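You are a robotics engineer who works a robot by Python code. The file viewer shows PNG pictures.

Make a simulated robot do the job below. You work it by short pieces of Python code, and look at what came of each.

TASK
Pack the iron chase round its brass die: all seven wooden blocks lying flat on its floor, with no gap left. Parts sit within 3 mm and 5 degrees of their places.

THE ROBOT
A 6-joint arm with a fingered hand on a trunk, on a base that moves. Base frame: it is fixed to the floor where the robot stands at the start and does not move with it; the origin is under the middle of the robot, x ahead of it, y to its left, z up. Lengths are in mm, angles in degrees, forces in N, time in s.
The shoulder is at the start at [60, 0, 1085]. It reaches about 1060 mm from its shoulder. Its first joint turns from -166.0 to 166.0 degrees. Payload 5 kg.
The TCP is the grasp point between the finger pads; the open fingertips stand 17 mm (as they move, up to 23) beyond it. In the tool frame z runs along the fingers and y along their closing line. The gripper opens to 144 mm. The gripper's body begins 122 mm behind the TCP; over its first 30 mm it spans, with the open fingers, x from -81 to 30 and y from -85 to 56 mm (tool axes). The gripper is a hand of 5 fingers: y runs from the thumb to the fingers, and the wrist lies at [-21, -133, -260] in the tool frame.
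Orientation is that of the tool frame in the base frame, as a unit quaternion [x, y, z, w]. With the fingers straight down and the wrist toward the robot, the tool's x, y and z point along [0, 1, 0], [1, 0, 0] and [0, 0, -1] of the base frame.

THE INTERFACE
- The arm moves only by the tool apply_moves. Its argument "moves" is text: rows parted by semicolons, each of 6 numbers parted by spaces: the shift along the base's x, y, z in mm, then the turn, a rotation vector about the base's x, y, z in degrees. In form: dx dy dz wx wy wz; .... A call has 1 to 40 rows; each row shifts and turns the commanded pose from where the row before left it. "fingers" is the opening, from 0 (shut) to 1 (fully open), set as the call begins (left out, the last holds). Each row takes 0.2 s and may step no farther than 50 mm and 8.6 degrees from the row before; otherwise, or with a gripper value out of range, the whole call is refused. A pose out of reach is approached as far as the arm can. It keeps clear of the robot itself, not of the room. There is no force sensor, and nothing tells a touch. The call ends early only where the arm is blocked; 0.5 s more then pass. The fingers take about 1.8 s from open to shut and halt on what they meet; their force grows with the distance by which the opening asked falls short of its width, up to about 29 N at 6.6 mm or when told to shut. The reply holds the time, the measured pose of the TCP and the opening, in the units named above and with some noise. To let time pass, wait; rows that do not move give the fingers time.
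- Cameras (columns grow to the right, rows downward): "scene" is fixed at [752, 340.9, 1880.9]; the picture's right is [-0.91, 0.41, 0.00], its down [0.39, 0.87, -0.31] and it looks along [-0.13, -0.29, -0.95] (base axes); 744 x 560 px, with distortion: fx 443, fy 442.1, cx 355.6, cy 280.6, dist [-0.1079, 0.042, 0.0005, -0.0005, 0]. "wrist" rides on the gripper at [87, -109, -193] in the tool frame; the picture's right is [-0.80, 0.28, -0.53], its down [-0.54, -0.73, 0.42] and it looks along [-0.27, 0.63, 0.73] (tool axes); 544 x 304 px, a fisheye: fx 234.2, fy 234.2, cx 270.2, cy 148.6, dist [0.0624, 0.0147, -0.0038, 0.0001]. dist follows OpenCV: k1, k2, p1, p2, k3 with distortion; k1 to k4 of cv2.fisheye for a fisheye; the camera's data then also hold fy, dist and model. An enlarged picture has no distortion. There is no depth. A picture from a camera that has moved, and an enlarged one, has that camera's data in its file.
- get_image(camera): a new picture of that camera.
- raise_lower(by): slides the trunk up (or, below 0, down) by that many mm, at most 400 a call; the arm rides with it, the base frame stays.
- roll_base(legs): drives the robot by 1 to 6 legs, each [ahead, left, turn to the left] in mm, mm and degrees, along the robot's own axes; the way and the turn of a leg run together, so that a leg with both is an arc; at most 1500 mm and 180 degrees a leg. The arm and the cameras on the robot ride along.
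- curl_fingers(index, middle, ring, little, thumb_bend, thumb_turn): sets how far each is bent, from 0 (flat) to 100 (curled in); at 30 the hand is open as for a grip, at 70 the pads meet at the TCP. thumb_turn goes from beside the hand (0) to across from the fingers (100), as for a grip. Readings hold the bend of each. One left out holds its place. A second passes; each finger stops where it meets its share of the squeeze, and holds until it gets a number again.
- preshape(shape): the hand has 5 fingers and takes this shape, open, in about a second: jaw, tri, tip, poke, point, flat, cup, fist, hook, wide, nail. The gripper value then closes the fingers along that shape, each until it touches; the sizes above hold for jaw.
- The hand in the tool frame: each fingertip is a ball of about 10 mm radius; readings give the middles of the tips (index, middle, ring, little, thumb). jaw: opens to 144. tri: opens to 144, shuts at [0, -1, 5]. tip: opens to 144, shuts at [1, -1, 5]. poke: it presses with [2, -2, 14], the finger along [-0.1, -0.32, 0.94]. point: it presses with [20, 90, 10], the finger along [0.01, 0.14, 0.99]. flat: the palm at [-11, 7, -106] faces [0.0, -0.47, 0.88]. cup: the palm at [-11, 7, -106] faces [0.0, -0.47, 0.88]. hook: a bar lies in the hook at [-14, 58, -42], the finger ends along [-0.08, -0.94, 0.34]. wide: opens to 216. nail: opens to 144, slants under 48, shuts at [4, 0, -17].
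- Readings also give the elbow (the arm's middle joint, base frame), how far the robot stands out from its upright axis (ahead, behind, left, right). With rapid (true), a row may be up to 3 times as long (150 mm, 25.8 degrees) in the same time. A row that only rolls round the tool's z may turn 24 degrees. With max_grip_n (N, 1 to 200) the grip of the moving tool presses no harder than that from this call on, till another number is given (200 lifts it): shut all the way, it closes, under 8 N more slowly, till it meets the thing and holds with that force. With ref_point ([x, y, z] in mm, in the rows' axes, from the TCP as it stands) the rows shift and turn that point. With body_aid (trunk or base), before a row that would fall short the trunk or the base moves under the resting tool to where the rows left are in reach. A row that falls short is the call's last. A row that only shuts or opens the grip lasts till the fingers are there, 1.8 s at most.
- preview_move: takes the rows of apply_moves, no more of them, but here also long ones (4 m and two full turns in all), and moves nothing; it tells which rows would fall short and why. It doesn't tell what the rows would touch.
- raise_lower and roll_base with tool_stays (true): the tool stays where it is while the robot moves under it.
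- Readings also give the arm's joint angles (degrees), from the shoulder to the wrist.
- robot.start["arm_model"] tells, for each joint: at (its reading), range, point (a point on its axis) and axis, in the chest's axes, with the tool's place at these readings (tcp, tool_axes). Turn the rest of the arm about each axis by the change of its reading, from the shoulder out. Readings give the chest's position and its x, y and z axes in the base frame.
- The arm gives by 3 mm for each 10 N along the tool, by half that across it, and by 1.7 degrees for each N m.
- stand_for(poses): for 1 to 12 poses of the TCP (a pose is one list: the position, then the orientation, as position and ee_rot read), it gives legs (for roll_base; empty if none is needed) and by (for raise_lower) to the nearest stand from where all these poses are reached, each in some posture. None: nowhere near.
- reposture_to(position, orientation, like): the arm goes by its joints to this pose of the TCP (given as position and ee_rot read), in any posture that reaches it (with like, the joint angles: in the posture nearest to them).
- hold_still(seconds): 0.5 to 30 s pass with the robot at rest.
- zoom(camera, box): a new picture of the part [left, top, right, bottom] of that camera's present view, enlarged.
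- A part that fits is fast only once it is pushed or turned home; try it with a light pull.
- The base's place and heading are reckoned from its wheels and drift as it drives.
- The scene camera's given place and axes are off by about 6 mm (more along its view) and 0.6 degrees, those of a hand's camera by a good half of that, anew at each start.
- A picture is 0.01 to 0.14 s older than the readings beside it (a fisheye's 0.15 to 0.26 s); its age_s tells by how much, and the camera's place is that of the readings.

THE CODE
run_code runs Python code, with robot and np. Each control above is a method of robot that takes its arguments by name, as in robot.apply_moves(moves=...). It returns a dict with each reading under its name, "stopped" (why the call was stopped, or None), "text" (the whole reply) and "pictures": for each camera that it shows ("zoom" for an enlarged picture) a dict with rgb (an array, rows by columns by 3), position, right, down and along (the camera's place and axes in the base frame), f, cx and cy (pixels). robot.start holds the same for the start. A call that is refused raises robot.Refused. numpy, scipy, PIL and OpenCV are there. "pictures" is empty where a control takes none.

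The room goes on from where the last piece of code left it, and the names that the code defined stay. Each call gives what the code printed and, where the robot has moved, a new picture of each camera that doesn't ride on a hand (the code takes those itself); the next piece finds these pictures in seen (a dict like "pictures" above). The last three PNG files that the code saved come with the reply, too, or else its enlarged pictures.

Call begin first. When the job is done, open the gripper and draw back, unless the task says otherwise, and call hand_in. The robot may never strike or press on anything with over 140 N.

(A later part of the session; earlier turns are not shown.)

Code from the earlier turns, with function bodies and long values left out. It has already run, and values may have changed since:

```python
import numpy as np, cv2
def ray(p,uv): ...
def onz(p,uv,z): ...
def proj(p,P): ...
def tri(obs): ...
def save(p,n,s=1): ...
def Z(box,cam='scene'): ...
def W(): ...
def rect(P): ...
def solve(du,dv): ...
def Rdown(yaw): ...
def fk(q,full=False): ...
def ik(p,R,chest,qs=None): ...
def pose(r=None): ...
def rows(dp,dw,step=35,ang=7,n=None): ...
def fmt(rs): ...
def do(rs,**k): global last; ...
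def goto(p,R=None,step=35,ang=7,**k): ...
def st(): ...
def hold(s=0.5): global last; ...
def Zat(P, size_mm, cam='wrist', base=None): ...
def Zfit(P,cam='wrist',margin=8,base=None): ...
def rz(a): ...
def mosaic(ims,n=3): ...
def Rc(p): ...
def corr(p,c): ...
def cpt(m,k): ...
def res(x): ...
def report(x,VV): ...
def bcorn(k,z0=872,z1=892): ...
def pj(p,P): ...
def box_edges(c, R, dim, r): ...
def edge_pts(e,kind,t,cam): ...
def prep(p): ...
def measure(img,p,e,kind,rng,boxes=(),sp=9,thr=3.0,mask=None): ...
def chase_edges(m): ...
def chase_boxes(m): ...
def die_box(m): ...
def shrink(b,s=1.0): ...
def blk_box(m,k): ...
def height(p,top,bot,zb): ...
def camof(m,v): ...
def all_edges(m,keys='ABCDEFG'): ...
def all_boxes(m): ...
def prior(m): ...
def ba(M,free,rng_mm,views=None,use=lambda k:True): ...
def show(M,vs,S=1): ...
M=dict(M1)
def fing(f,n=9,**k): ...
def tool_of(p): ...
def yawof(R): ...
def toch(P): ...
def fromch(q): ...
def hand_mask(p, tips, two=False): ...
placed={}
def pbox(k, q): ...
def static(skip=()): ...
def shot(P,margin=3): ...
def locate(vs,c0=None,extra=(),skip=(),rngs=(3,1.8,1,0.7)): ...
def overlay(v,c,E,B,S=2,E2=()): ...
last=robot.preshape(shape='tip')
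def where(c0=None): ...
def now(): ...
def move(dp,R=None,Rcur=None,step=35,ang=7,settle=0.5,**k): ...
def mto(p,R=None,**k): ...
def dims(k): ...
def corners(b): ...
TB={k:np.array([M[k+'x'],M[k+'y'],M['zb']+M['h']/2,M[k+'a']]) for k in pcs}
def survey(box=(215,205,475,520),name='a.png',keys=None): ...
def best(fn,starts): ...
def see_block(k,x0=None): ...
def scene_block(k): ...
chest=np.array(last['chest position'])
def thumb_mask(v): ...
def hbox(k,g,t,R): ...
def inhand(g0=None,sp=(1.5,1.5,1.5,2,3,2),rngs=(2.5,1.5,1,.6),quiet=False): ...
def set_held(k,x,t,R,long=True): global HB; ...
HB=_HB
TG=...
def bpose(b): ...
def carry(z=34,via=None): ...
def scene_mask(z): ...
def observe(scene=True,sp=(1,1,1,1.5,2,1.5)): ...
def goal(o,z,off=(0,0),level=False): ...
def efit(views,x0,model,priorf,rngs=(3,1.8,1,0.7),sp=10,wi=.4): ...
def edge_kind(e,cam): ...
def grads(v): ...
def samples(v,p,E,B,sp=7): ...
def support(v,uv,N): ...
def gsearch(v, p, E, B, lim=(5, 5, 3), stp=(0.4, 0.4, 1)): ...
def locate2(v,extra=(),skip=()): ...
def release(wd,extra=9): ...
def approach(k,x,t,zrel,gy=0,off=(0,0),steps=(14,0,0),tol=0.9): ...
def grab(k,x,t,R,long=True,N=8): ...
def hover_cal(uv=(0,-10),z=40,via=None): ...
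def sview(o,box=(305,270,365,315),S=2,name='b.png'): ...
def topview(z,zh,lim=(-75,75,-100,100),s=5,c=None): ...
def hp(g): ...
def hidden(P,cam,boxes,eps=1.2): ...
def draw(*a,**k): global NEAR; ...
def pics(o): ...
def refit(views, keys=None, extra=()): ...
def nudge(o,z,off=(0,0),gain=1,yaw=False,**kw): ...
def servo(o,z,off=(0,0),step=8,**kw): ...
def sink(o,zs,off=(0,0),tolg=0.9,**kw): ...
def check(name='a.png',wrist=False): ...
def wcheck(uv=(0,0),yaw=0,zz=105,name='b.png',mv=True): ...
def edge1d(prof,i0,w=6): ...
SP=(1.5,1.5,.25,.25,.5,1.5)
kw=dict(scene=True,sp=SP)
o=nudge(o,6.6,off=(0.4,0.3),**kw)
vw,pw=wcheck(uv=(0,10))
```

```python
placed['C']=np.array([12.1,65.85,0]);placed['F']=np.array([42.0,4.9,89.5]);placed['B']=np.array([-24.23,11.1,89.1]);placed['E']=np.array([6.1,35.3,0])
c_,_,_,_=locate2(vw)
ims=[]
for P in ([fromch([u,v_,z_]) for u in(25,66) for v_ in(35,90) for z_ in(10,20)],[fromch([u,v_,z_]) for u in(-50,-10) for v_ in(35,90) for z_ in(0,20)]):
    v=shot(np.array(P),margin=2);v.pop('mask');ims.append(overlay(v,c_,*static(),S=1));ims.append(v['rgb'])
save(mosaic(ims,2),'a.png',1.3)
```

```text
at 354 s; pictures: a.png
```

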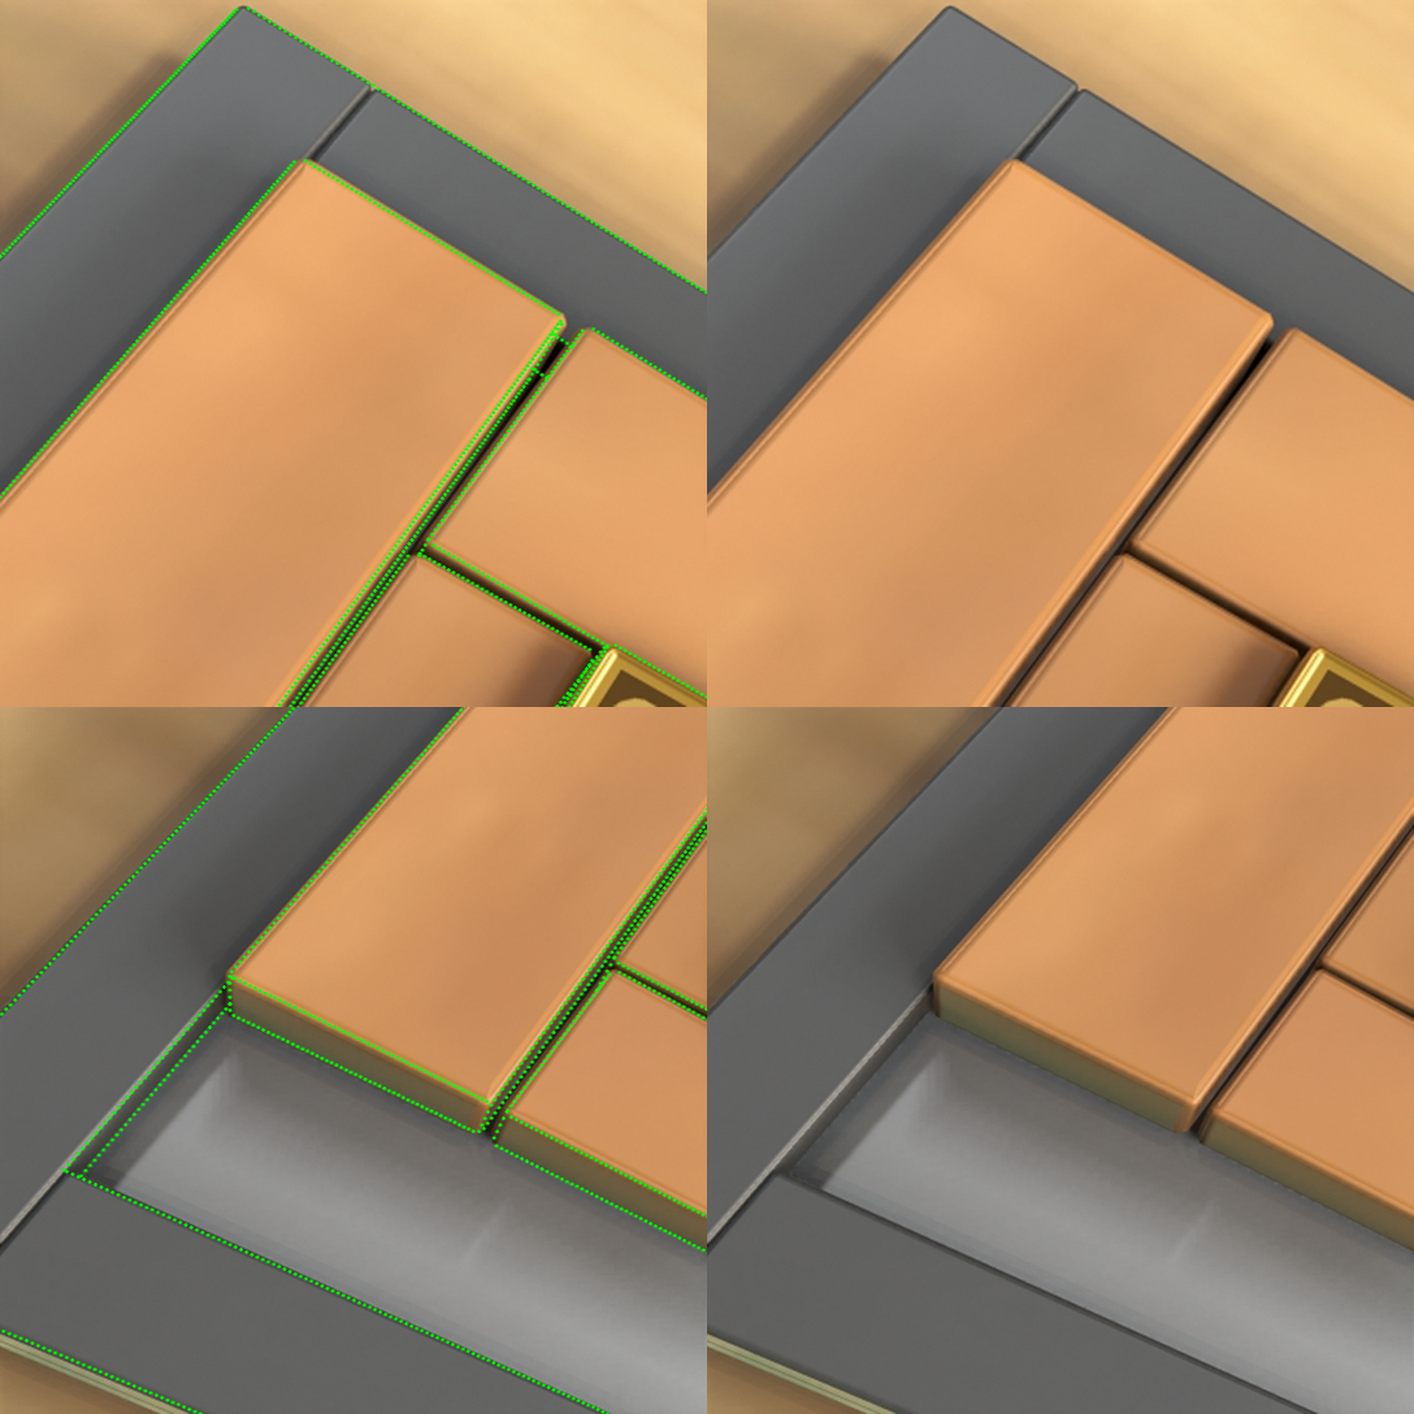

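```python
TG['A']=(-48.1,30.0,90)
TB['A'][3]=84.63-180
print(ik(TB['A'][:3]+[0,0,12],Rdown(TB['A'][3]),chest,[0,40,0,60,-65,100,70]),ik(fromch([-48,30,28]),Rdown(94.2),chest,[28,22,0,80,-10,120,-160]))
mto([790,0,985],Rdown(-50),settle=0)
mto(TB['A'][:3]+[0,0,60],Rdown(TB['A'][3]));st()
x,t,R,v=see_block('A')
x,t,R,v=approach('A',x,t,11.8,steps=(30,15,4,0,0))
g_pre=np.r_[(x[:3]-t)@R]
grab('A',x,t,R)
```

```text
(array([ -0.69,  39.89,   0.  ,  63.09, -67.94, 100.21,  71.74]), np.float64(1.61659623227294e-11)) (array([  27.49,   19.98,    0.  ,   91.26,   -4.71,  109.95, -163.01]), np.float64(1.9186059527817176e-12))
pos [865.6  25.4 927.2] yaw -95.16 z [-0.0041, -0.0018, -1.0] w 123.5 q [-0.5, 39.1, 0.0, 57.5, -71.0, 107.1, 64.4]
block A [863.18  27.51 868.81 -95.44] sd [0.13 0.11 0.29 0.12] rms 0.27 n 153 | in tool [-2.08 -0.99 57.75] dyaw -0.21
block A [863.63  26.8  869.44 -95.5 ] sd [0.13 0.12 0.28 0.12] rms 0.30 n 151 | in tool [ 0.1  -1.28 43.24] dyaw -0.29
block A [864.11  26.64 870.48 -95.6 ] sd [0.12 0.12 0.26 0.11] rms 0.26 n 150 | in tool [ 0.49 -0.67 24.75] dyaw 0.19
block A [863.25  27.   870.13 -95.55] sd [0.14 0.16 0.28 0.11] rms 0.31 n 149 | in tool [ 0.59 -0.15 17.48] dyaw 0.24
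block A [863.59  26.95 867.91 -95.46] sd [0.14 0.14 0.26 0.11] rms 0.26 n 147 | in tool [ 0.45  0.42 11.65] dyaw 0.26
held [ 0.45  0.42 11.65  0.18  0.35 -0.26]
width 102.2 [0.5, 62.5, 6.1] [0.6, -61.7, 3.8]
inhand [ 0.57  0.8  12.17  0.01  0.11 -0.41] sd [0.26 0.31 0.61 0.42 0.54 0.19] rms 0.27 n 150 w 102.2
inhand [ 0.75  0.4  12.02 -0.41 -0.13 -0.47] sd [0.22 0.23 0.51 0.4  0.59 0.18] rms 0.25 n 153 w 102.2
at 370 s; pictures: scene, a.png
```

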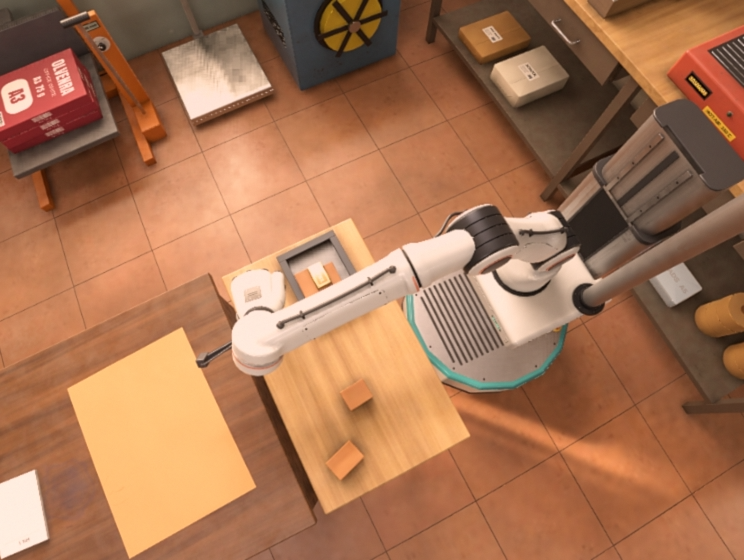

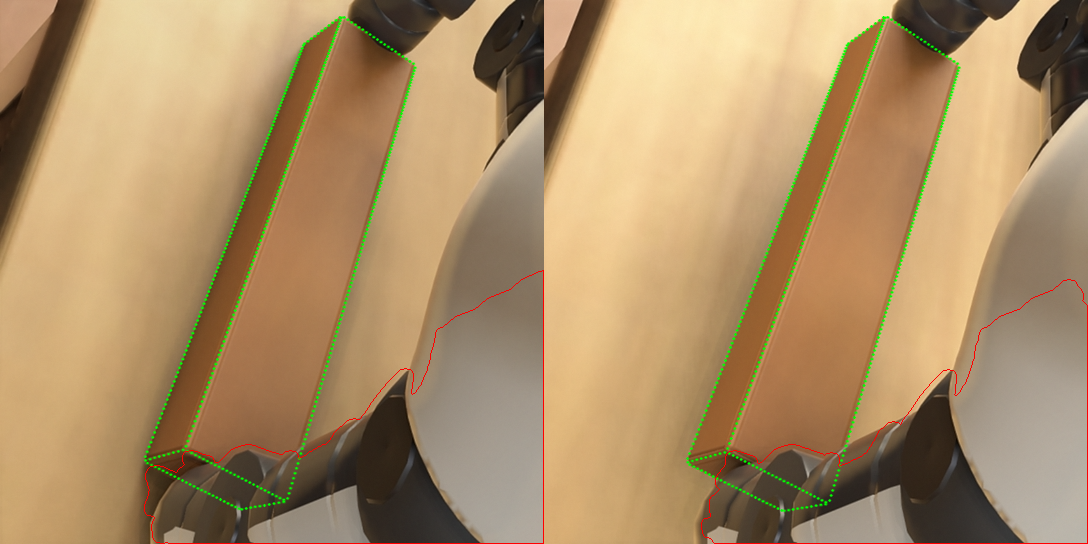

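```python
hover_cal(uv=(0,-45));hold(1.5)
o=observe(sp=(1,1,.7,.5,.7,1));save(o['sov'],'b.png')
HB['anchor']=HB['g'].copy()
Rt=Rdown(M['yaw']+90)
move([0,0,12]);mto(fromch([-51,30,50+9])-Rt@HB['g'][:3],Rt,step=20,ang=6,settle=2);st()
kw=dict(scene=False,sp=SP)
o=observe(**kw)
o=servo(o,25,off=(-3,0),**kw);pics(o)
```

```text
A err u 50.36 v -74.10 yaw -89.18 | bottom 38.8 (low 38.2) tilt [-0.44 -0.8 ] | tcp z 60.6 g [ 0.35  0.82 12.72 -0.45  0.43 -0.69] dg [-0.39  0.38  0.5 ] rms 0.43 n 254 sup 0.70
pos [647.7  27.2 941.4] yaw 94.13 z [-0.0019, -0.0041, -1.0] w 102.0 q [27.8, 17.8, 0.0, 87.4, -8.8, 117.5, -164.1]
A err u -2.72 v -1.53 yaw 0.67 | bottom 50.9 (low 50.8) tilt [ 0.43 -0.01] | tcp z 72.7 g [ 0.61  0.44 12.75 -0.42  0.27 -0.66] dg [0. 0. 0.] rms 0.45 n 181 sup 0.59
A err u -2.58 v -0.90 yaw 0.11 | bottom 25.3 (low 24.6) tilt [ 0.37 -0.61] | tcp z 47.1 g [ 0.64  0.44 12.8  -0.45  0.3  -0.57] dg [0. 0. 0.] rms 0.41 n 160 sup 0.60
at 388 s; pictures: scene, b.png, a.png, c.png
```

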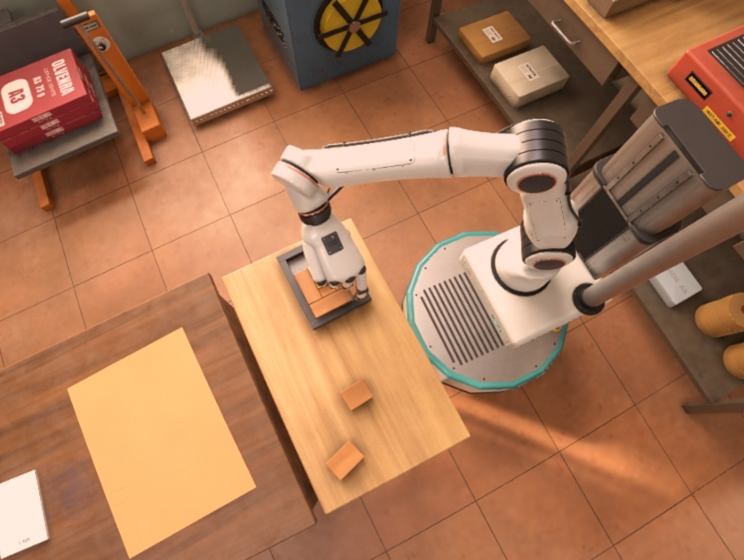

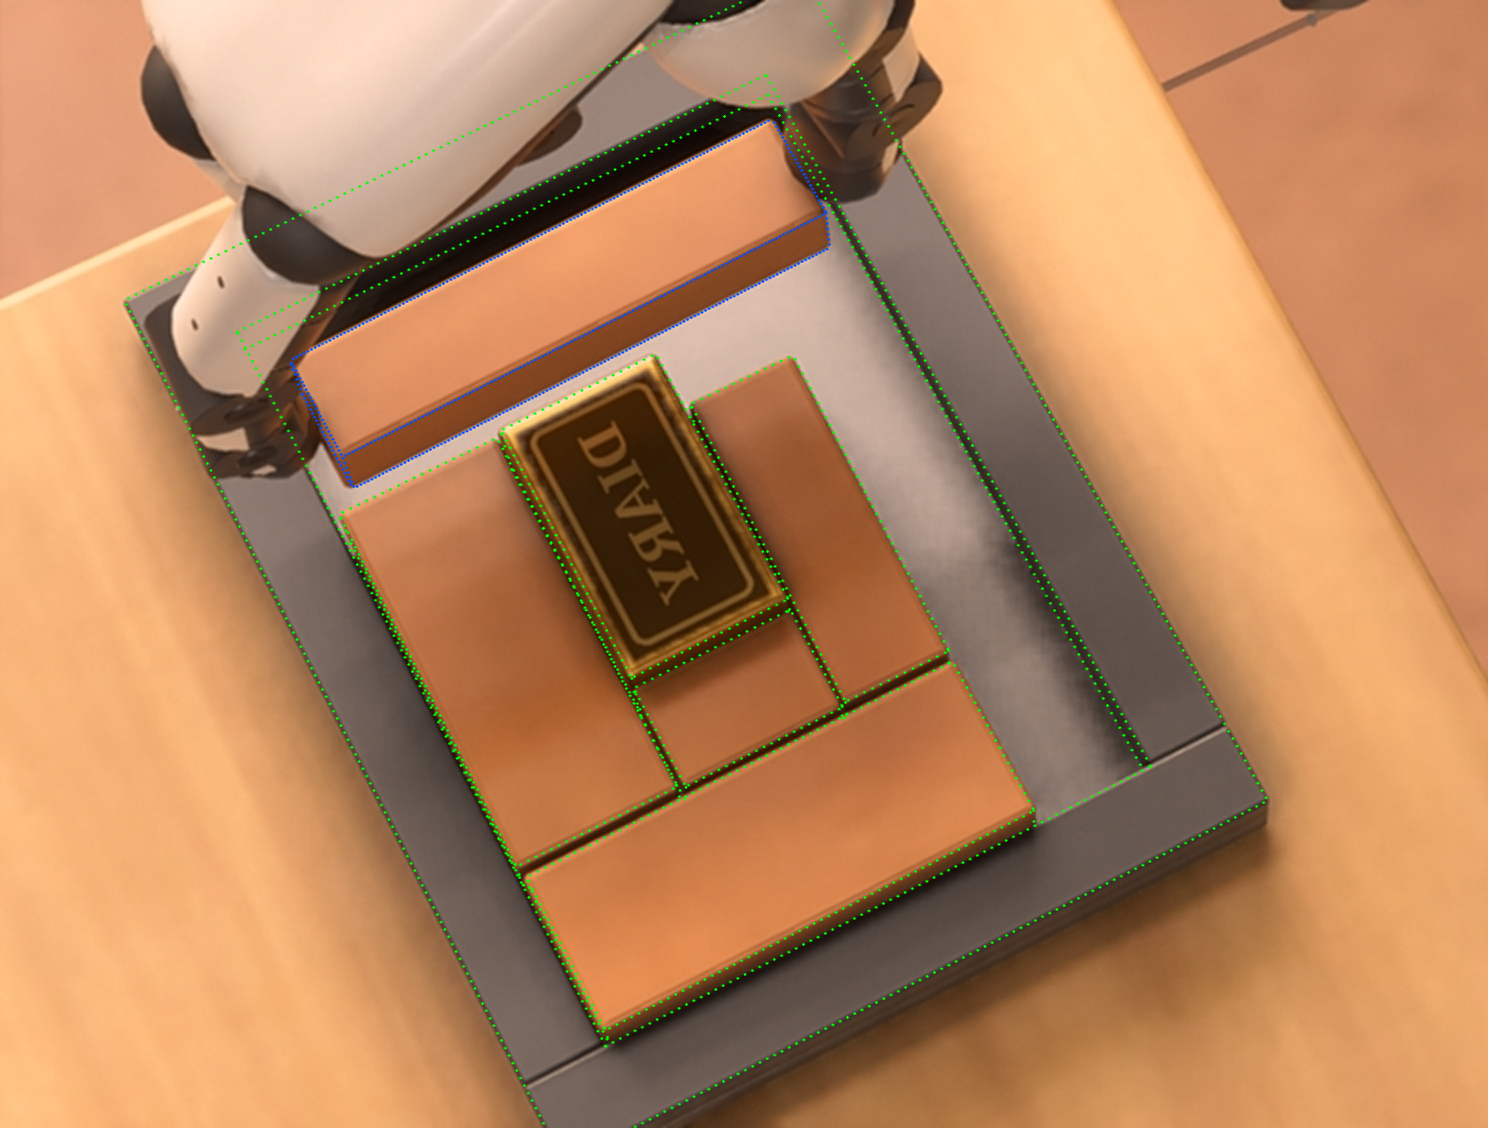

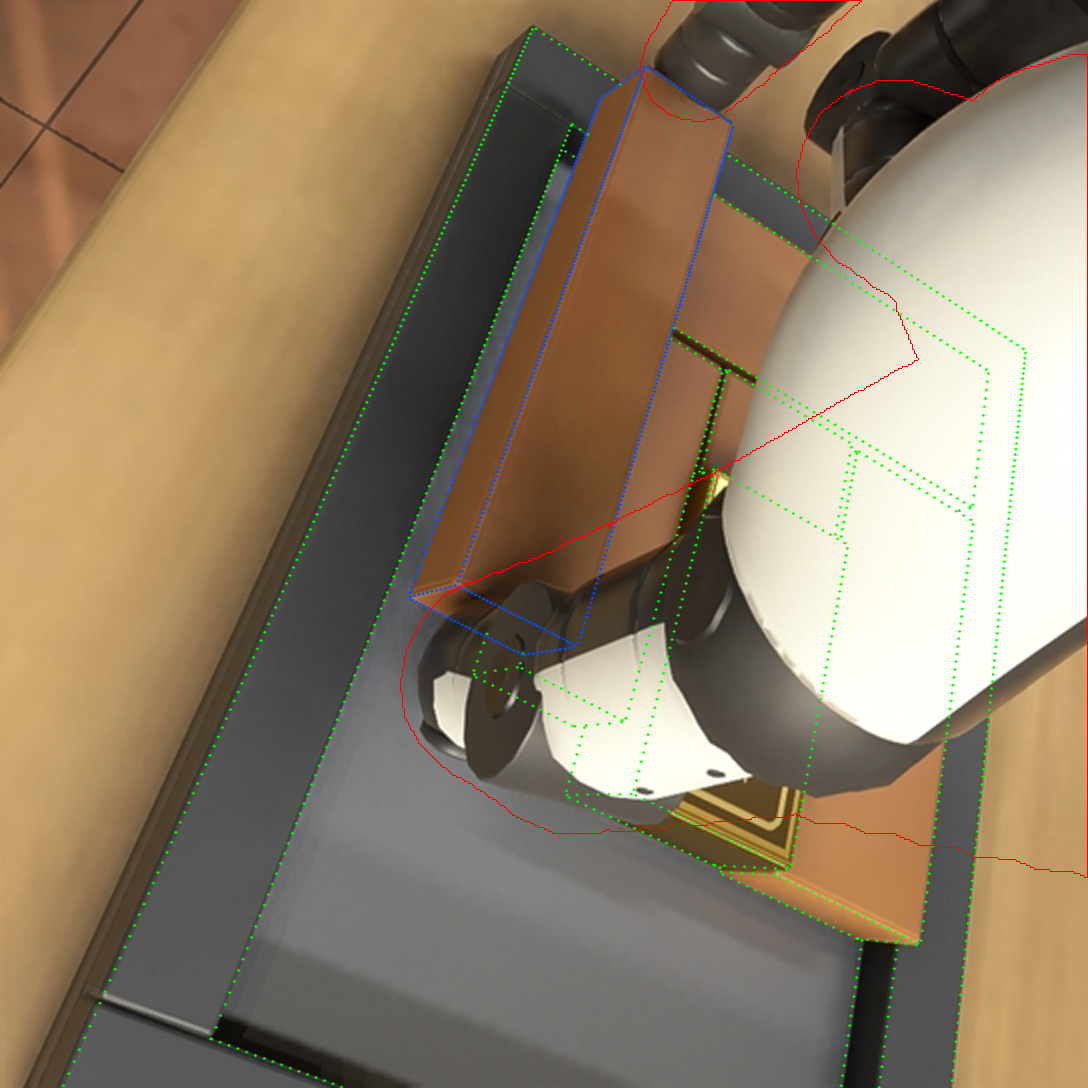

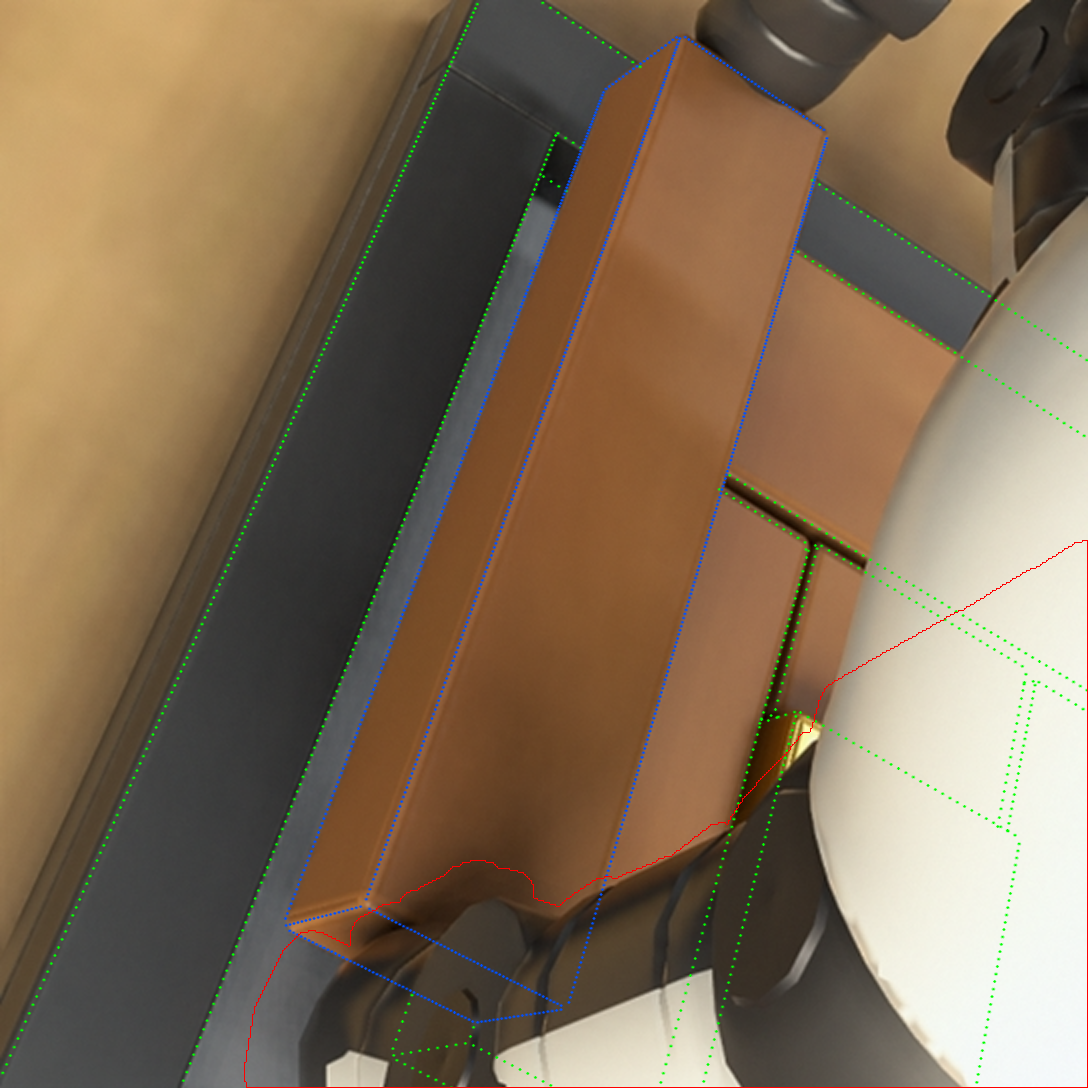

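```python
o=nudge(o,19.5,off=(-3,-.3),**kw)
o=nudge(o,14,off=(-2.7,-.3),**kw)
o=nudge(o,13.3,off=(-.5,-.3),yaw=abs(o['e'][2])>.3,**kw)
o=nudge(o,13.3,off=(1.0,-.3),yaw=abs(o['e'][2])>.3,**kw)
sview(o,(305,270,385,330));pics(o)
```

```text
A err u -2.86 v 0.52 yaw -0.62 | bottom 19.1 (low 18.4) tilt [ 0.77 -0.59] | tcp z 40.8 g [ 0.97  0.31 12.68 -0.41  0.79 -0.16] dg [0. 0. 0.] rms 0.43 n 139 sup 0.60
A err u -3.11 v -0.00 yaw -0.21 | bottom 14.1 (low 13.5) tilt [ 0.28 -0.57] | tcp z 36.0 g [ 0.68  0.44 12.81 -0.48  0.3  -0.55] dg [0. 0. 0.] rms 0.42 n 137 sup 0.59
A err u -0.53 v 0.02 yaw 0.11 | bottom 13.8 (low 13.2) tilt [ 0.37 -0.56] | tcp z 35.7 g [ 0.68  0.45 12.81 -0.47  0.29 -0.56] dg [0. 0. 0.] rms 0.46 n 128 sup 0.57
A err u 1.55 v 0.01 yaw -0.09 | bottom 12.5 (low 11.8) tilt [ 0.66 -0.53] | tcp z 34.3 g [ 0.94  0.41 12.78 -0.42  0.64 -0.69] dg [0. 0. 0.] rms 0.47 n 133 sup 0.61
at 396 s; pictures: scene, b.png, a.png, c.png
```

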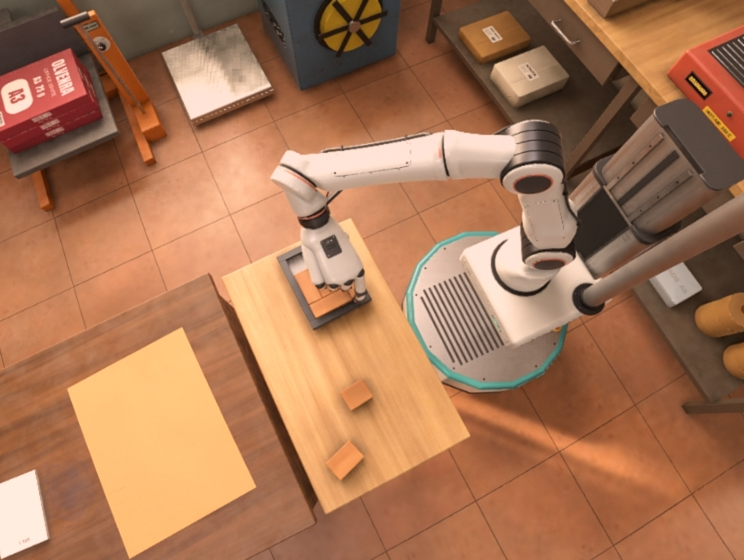

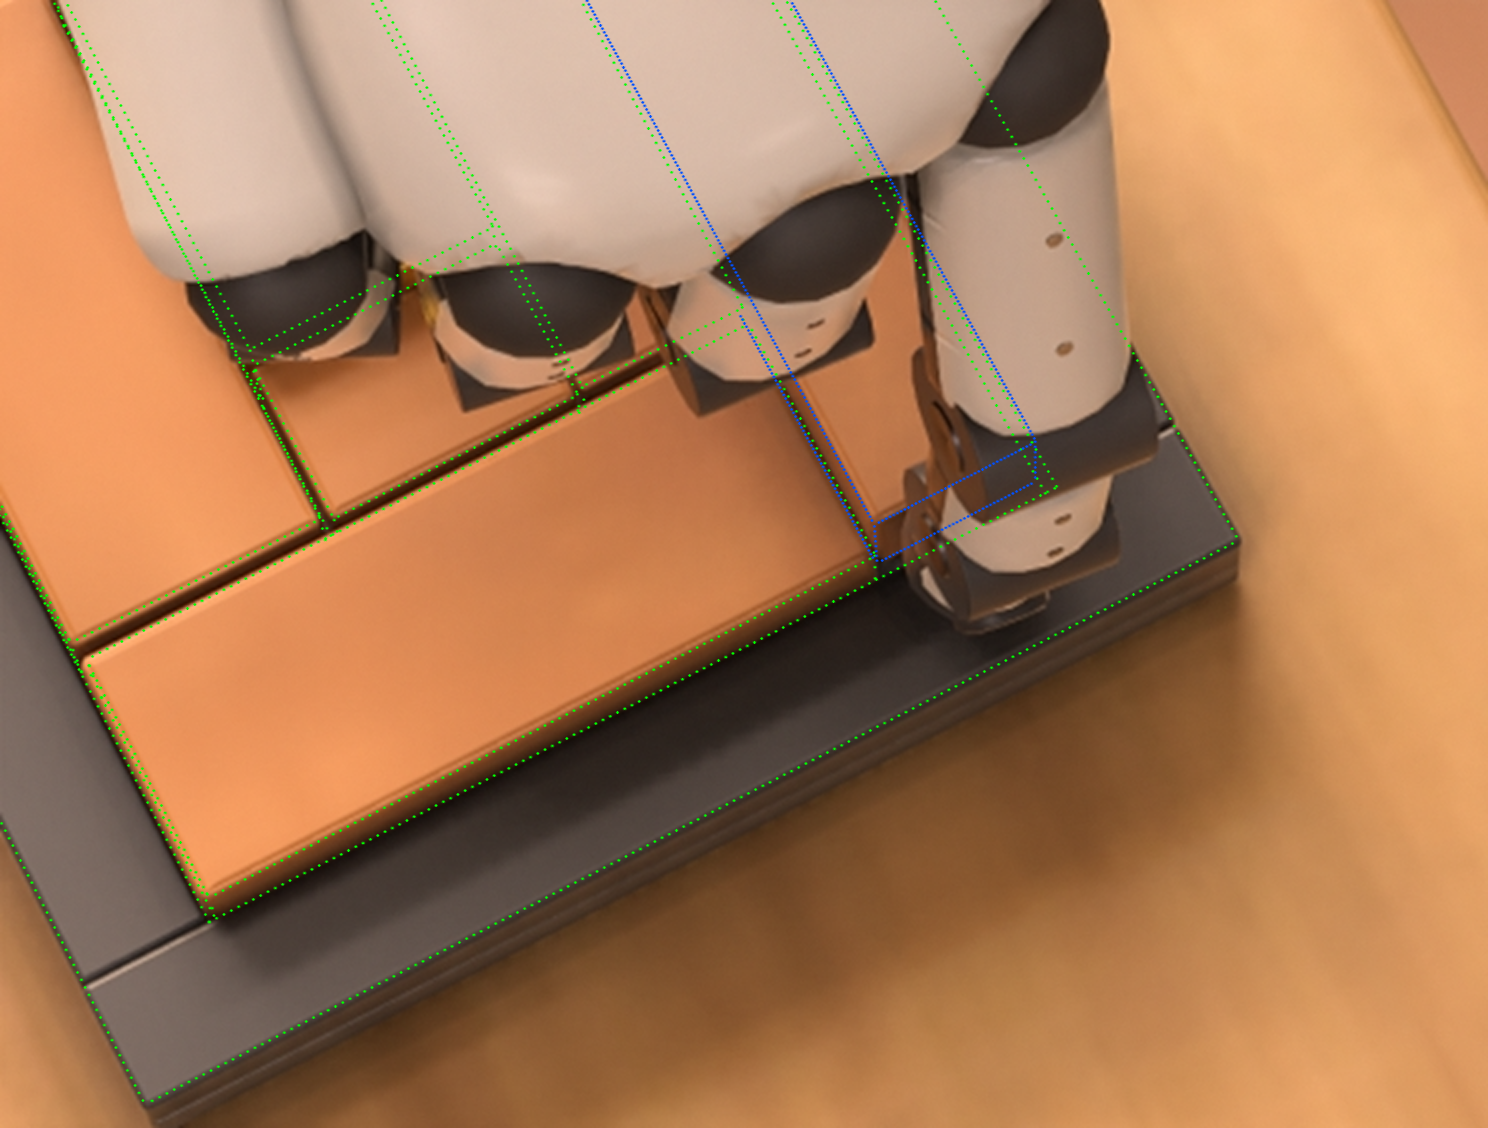

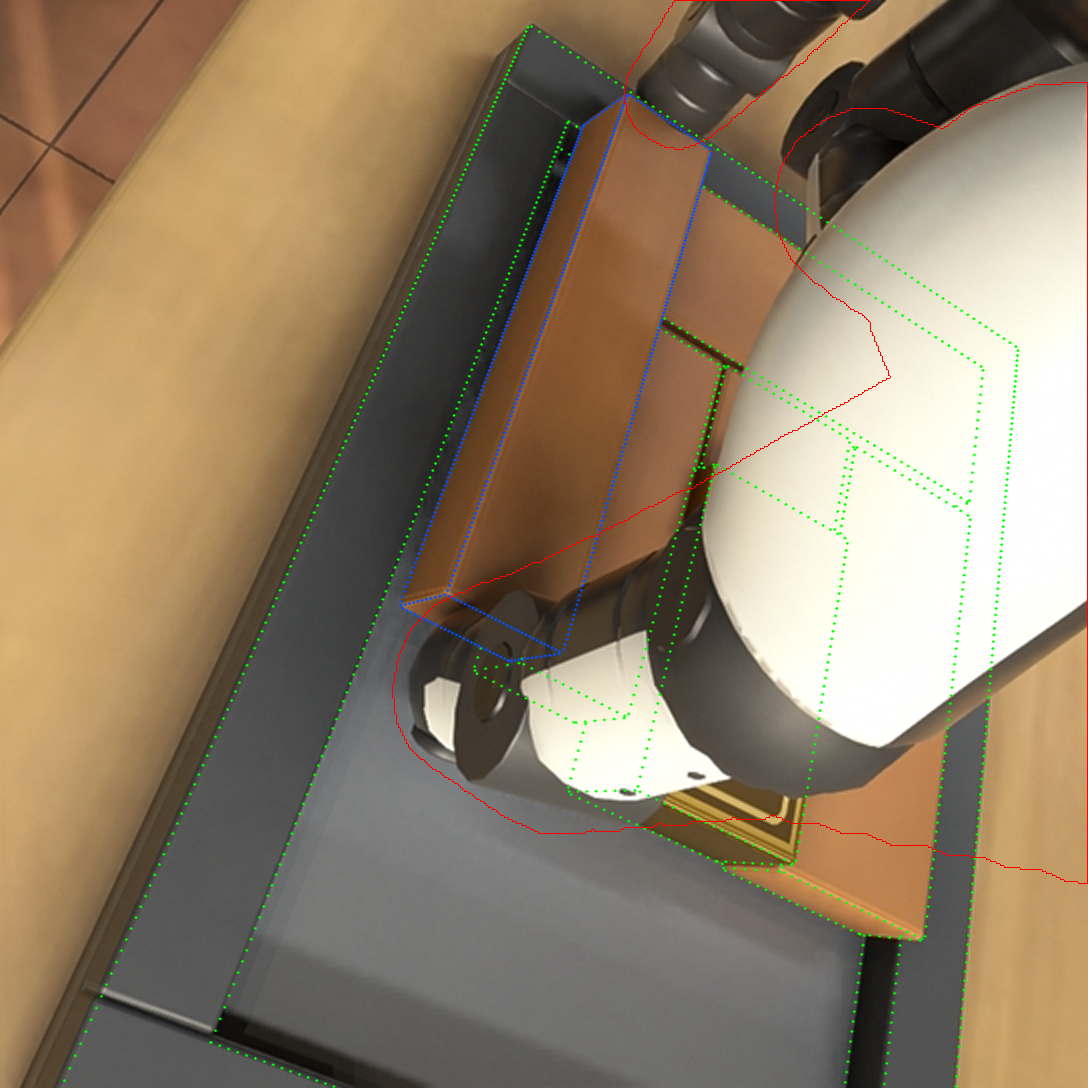

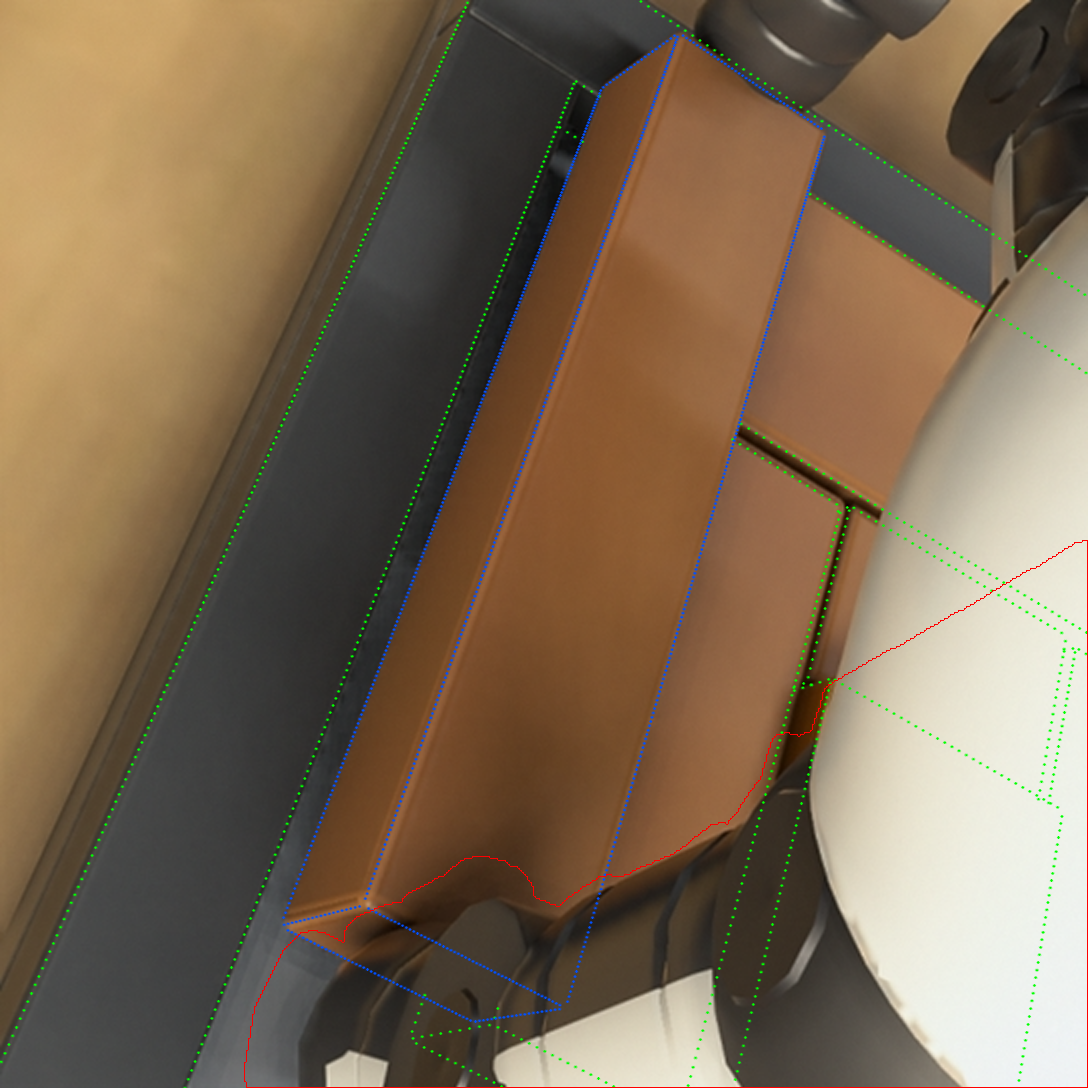

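```python
placed['B']=np.array([-23.3,11.1,90]);placed['C'][0]=12.7
o=sink(o,[11.5,9,7],off=(0.6,-0.2),**kw)
o=nudge(o,5.6,off=(0.5,0.4),**kw);print(last['fingertips'])
sview(o,(305,270,385,330));save(o['bov'],'c.png')
```

```text
A err u 1.40 v -0.49 yaw -0.22 | bottom 11.5 (low 10.9) tilt [ 0.35 -0.56] | tcp z 33.3 g [ 0.72  0.49 12.77 -0.44  0.36 -0.63] dg [0. 0. 0.] rms 0.42 n 126 sup 0.59
A err u 0.16 v -1.59 yaw 0.18 | bottom 9.7 (low 9.1) tilt [ 0.37 -0.58] | tcp z 31.6 g [ 0.68  0.58 12.76 -0.44  0.29 -0.64] dg [0. 0. 0.] rms 0.48 n 121 sup 0.55
A err u -0.56 v -0.90 yaw 0.07 | bottom 7.4 (low 6.9) tilt [ 0.27 -0.47] | tcp z 29.3 g [ 0.63 -0.97 12.79 -0.36  0.21 -0.43] dg [0. 0. 0.] rms 0.47 n 125 sup 0.57
A err u 0.71 v 0.02 yaw -0.06 | bottom 5.3 (low 4.6) tilt [ 0.97 -0.45] | tcp z 27.0 g [ 1.21 -1.27 12.69 -0.34  0.94 -0.37] dg [0. 0. 0.] rms 0.44 n 127 sup 0.58
[[0.2, 60.5, 5.9], [-12.0, -3.2, -83.4], [-36.5, -6.7, -93.2], [-52.3, -6.4, -100.1], [1.1, -63.2, 4.5]]
at 404 s; pictures: scene, b.png, c.png
```

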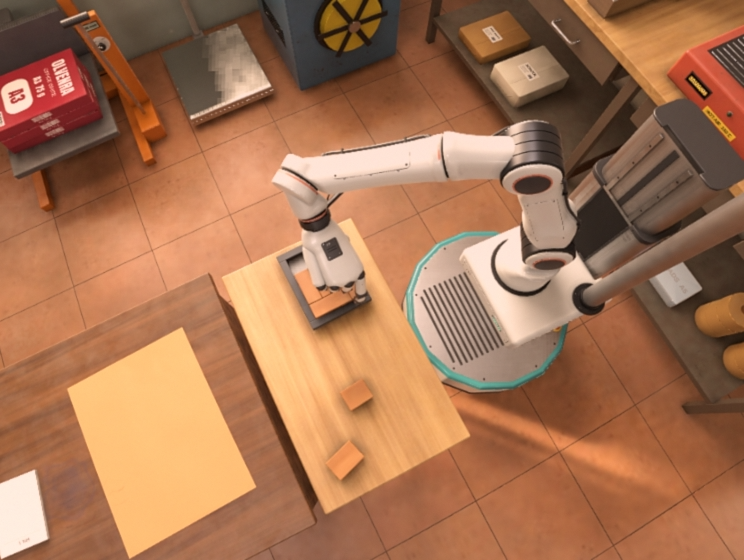

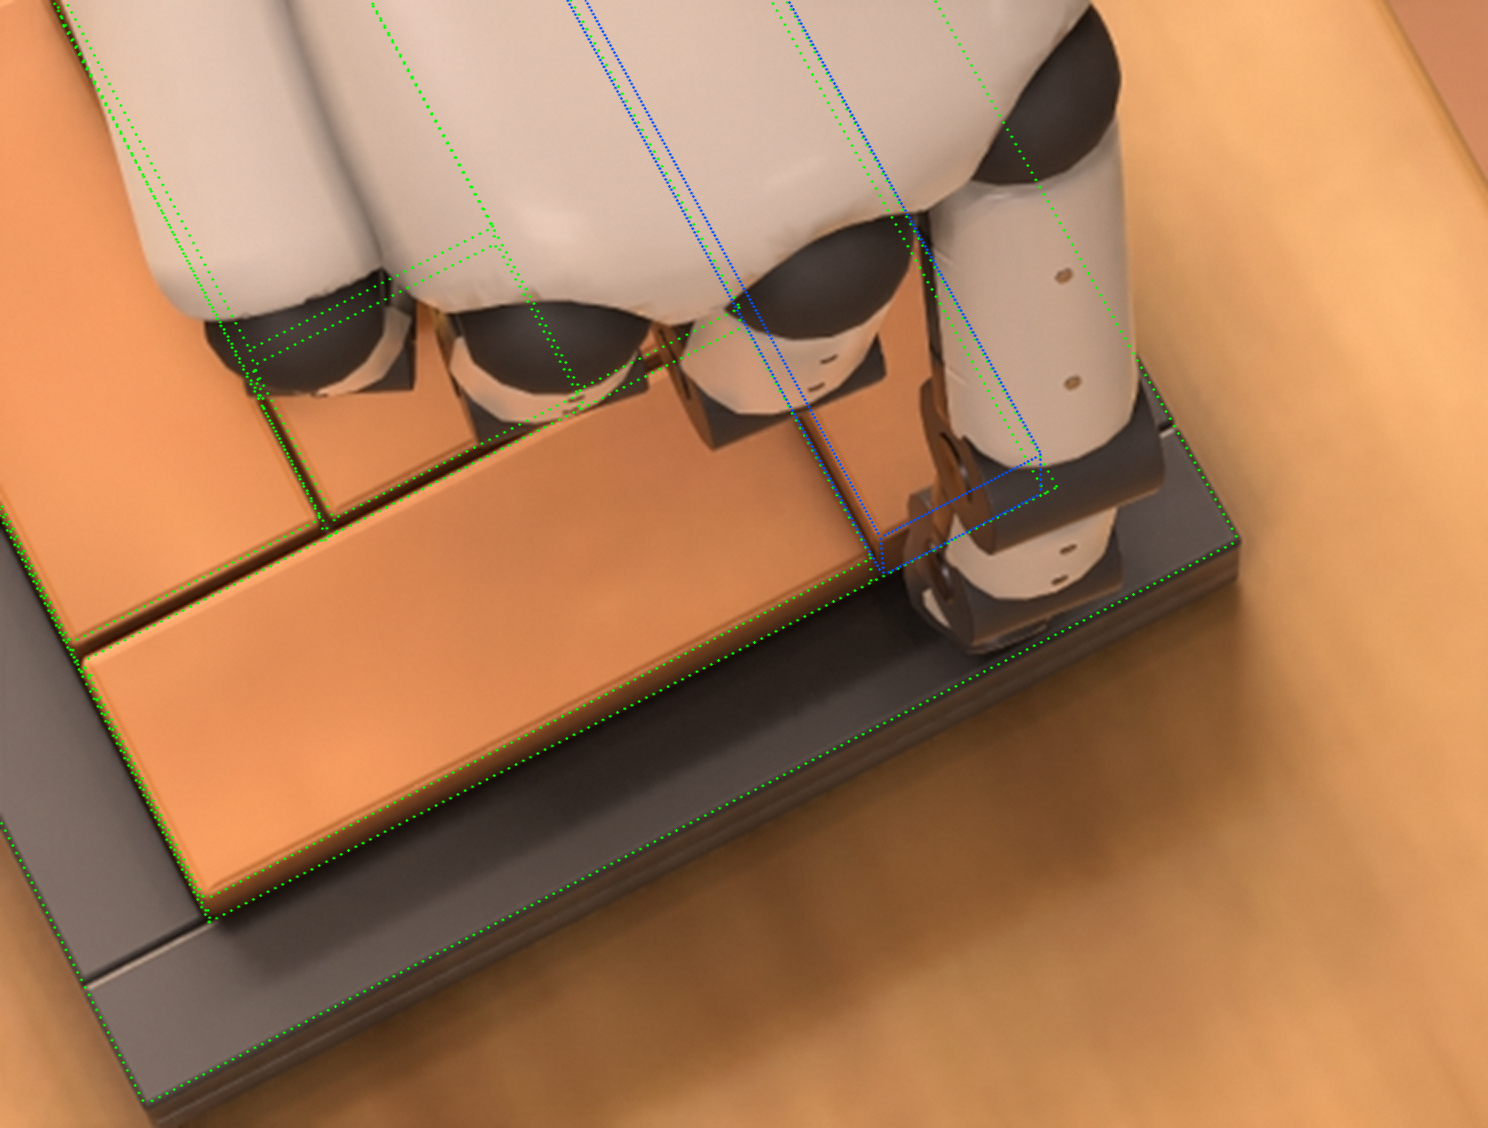

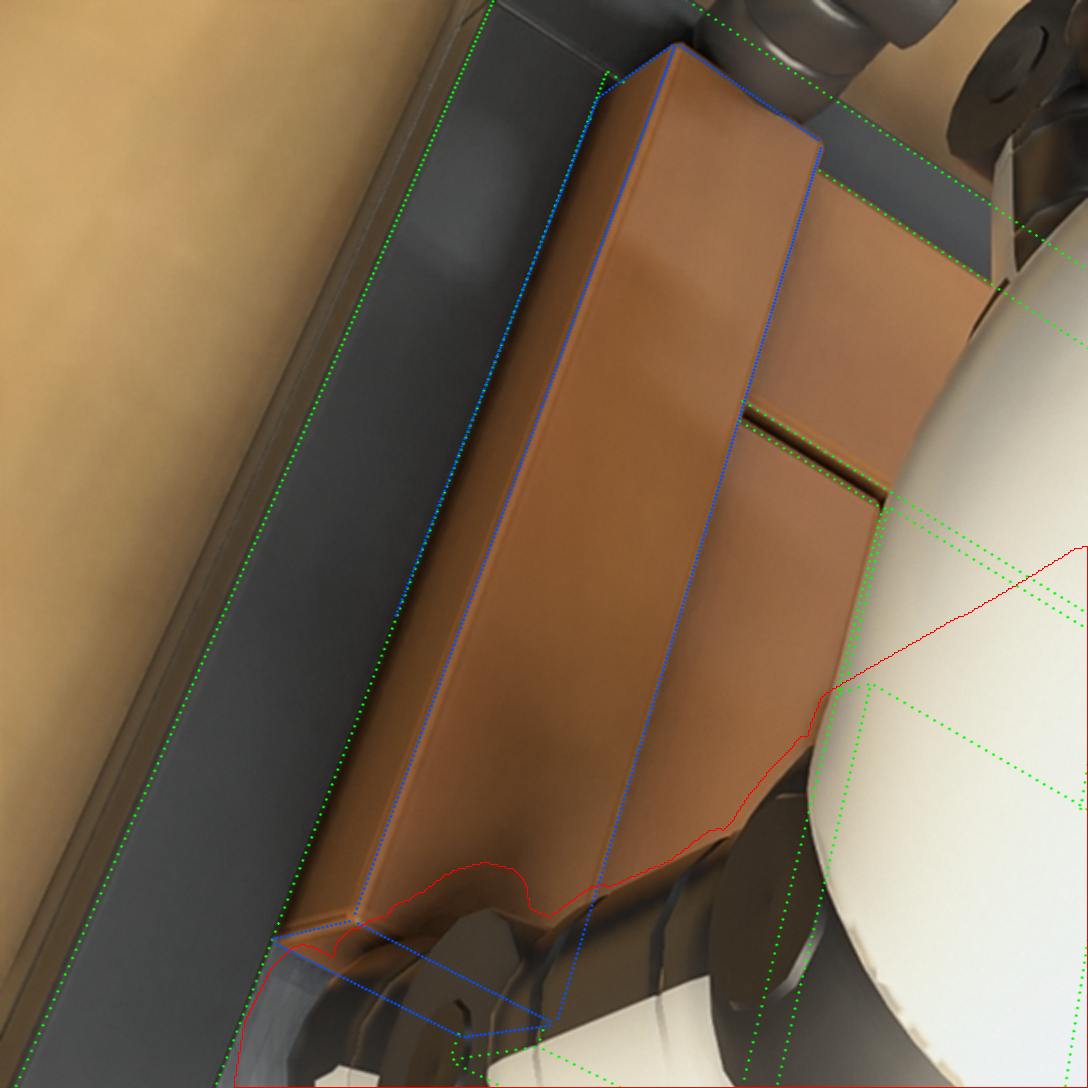

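```python
release(105.9,extra=7)
move([0,0,75],step=8)
placed['A']=np.array(TG['A'])+o['e']
fing((47+22)/144,6)
mto(fromch([0,-20,110]),Rdown(40),settle=0)
vw,pw=wcheck(uv=(0,0))
z=check()
```

```text
released 113.3 [-0.8, 66.5, 5.7] [0.0, -68.3, 4.9]
E [ 6.1 35.3  0. ] vs target [ 0.1 -0.5  0. ] sd [2. 2. 2.] rms 0.00 n 3
B [-23.3   11.03  90.02] vs target [ 0.3  -0.97  0.02] sd [2.   0.19 1.34] rms 0.03 n 6
F [41.73  5.14 89.5 ] vs target [-0.07 -0.86 -0.5 ] sd [0.17 0.16 0.39] rms 0.49 n 22
C [12.63 65.95 -0.15] vs target [ 0.73  0.65 -0.15] sd [0.18 0.11 0.23] rms 0.10 n 31
A [-47.83  30.53  89.46] vs target [ 0.27  0.53 -0.54] sd [0.26 0.13 0.46] rms 0.68 n 34
E [ 6.1 35.3  0. ] vs target [ 0.1 -0.5  0. ] sd [2. 2. 2.] rms 0.00 n 3
B [-23.3   10.72  90.16] vs target [ 0.3  -1.28  0.16] sd [2.   0.12 1.02] rms 0.47 n 13
F [42.18  4.84 89.46] vs target [ 0.38 -1.16 -0.54] sd [0.11 0.11 0.26] rms 0.37 n 38
C [13.08 65.47 -0.06] vs target [ 1.18  0.17 -0.06] sd [0.11 0.12 0.17] rms 0.16 n 39
A [-47.66  29.29  89.7 ] vs target [ 0.44 -0.71 -0.3 ] sd [0.11 0.12 0.21] rms 0.43 n 37
at 416 s; pictures: scene, b.png, a.png
```

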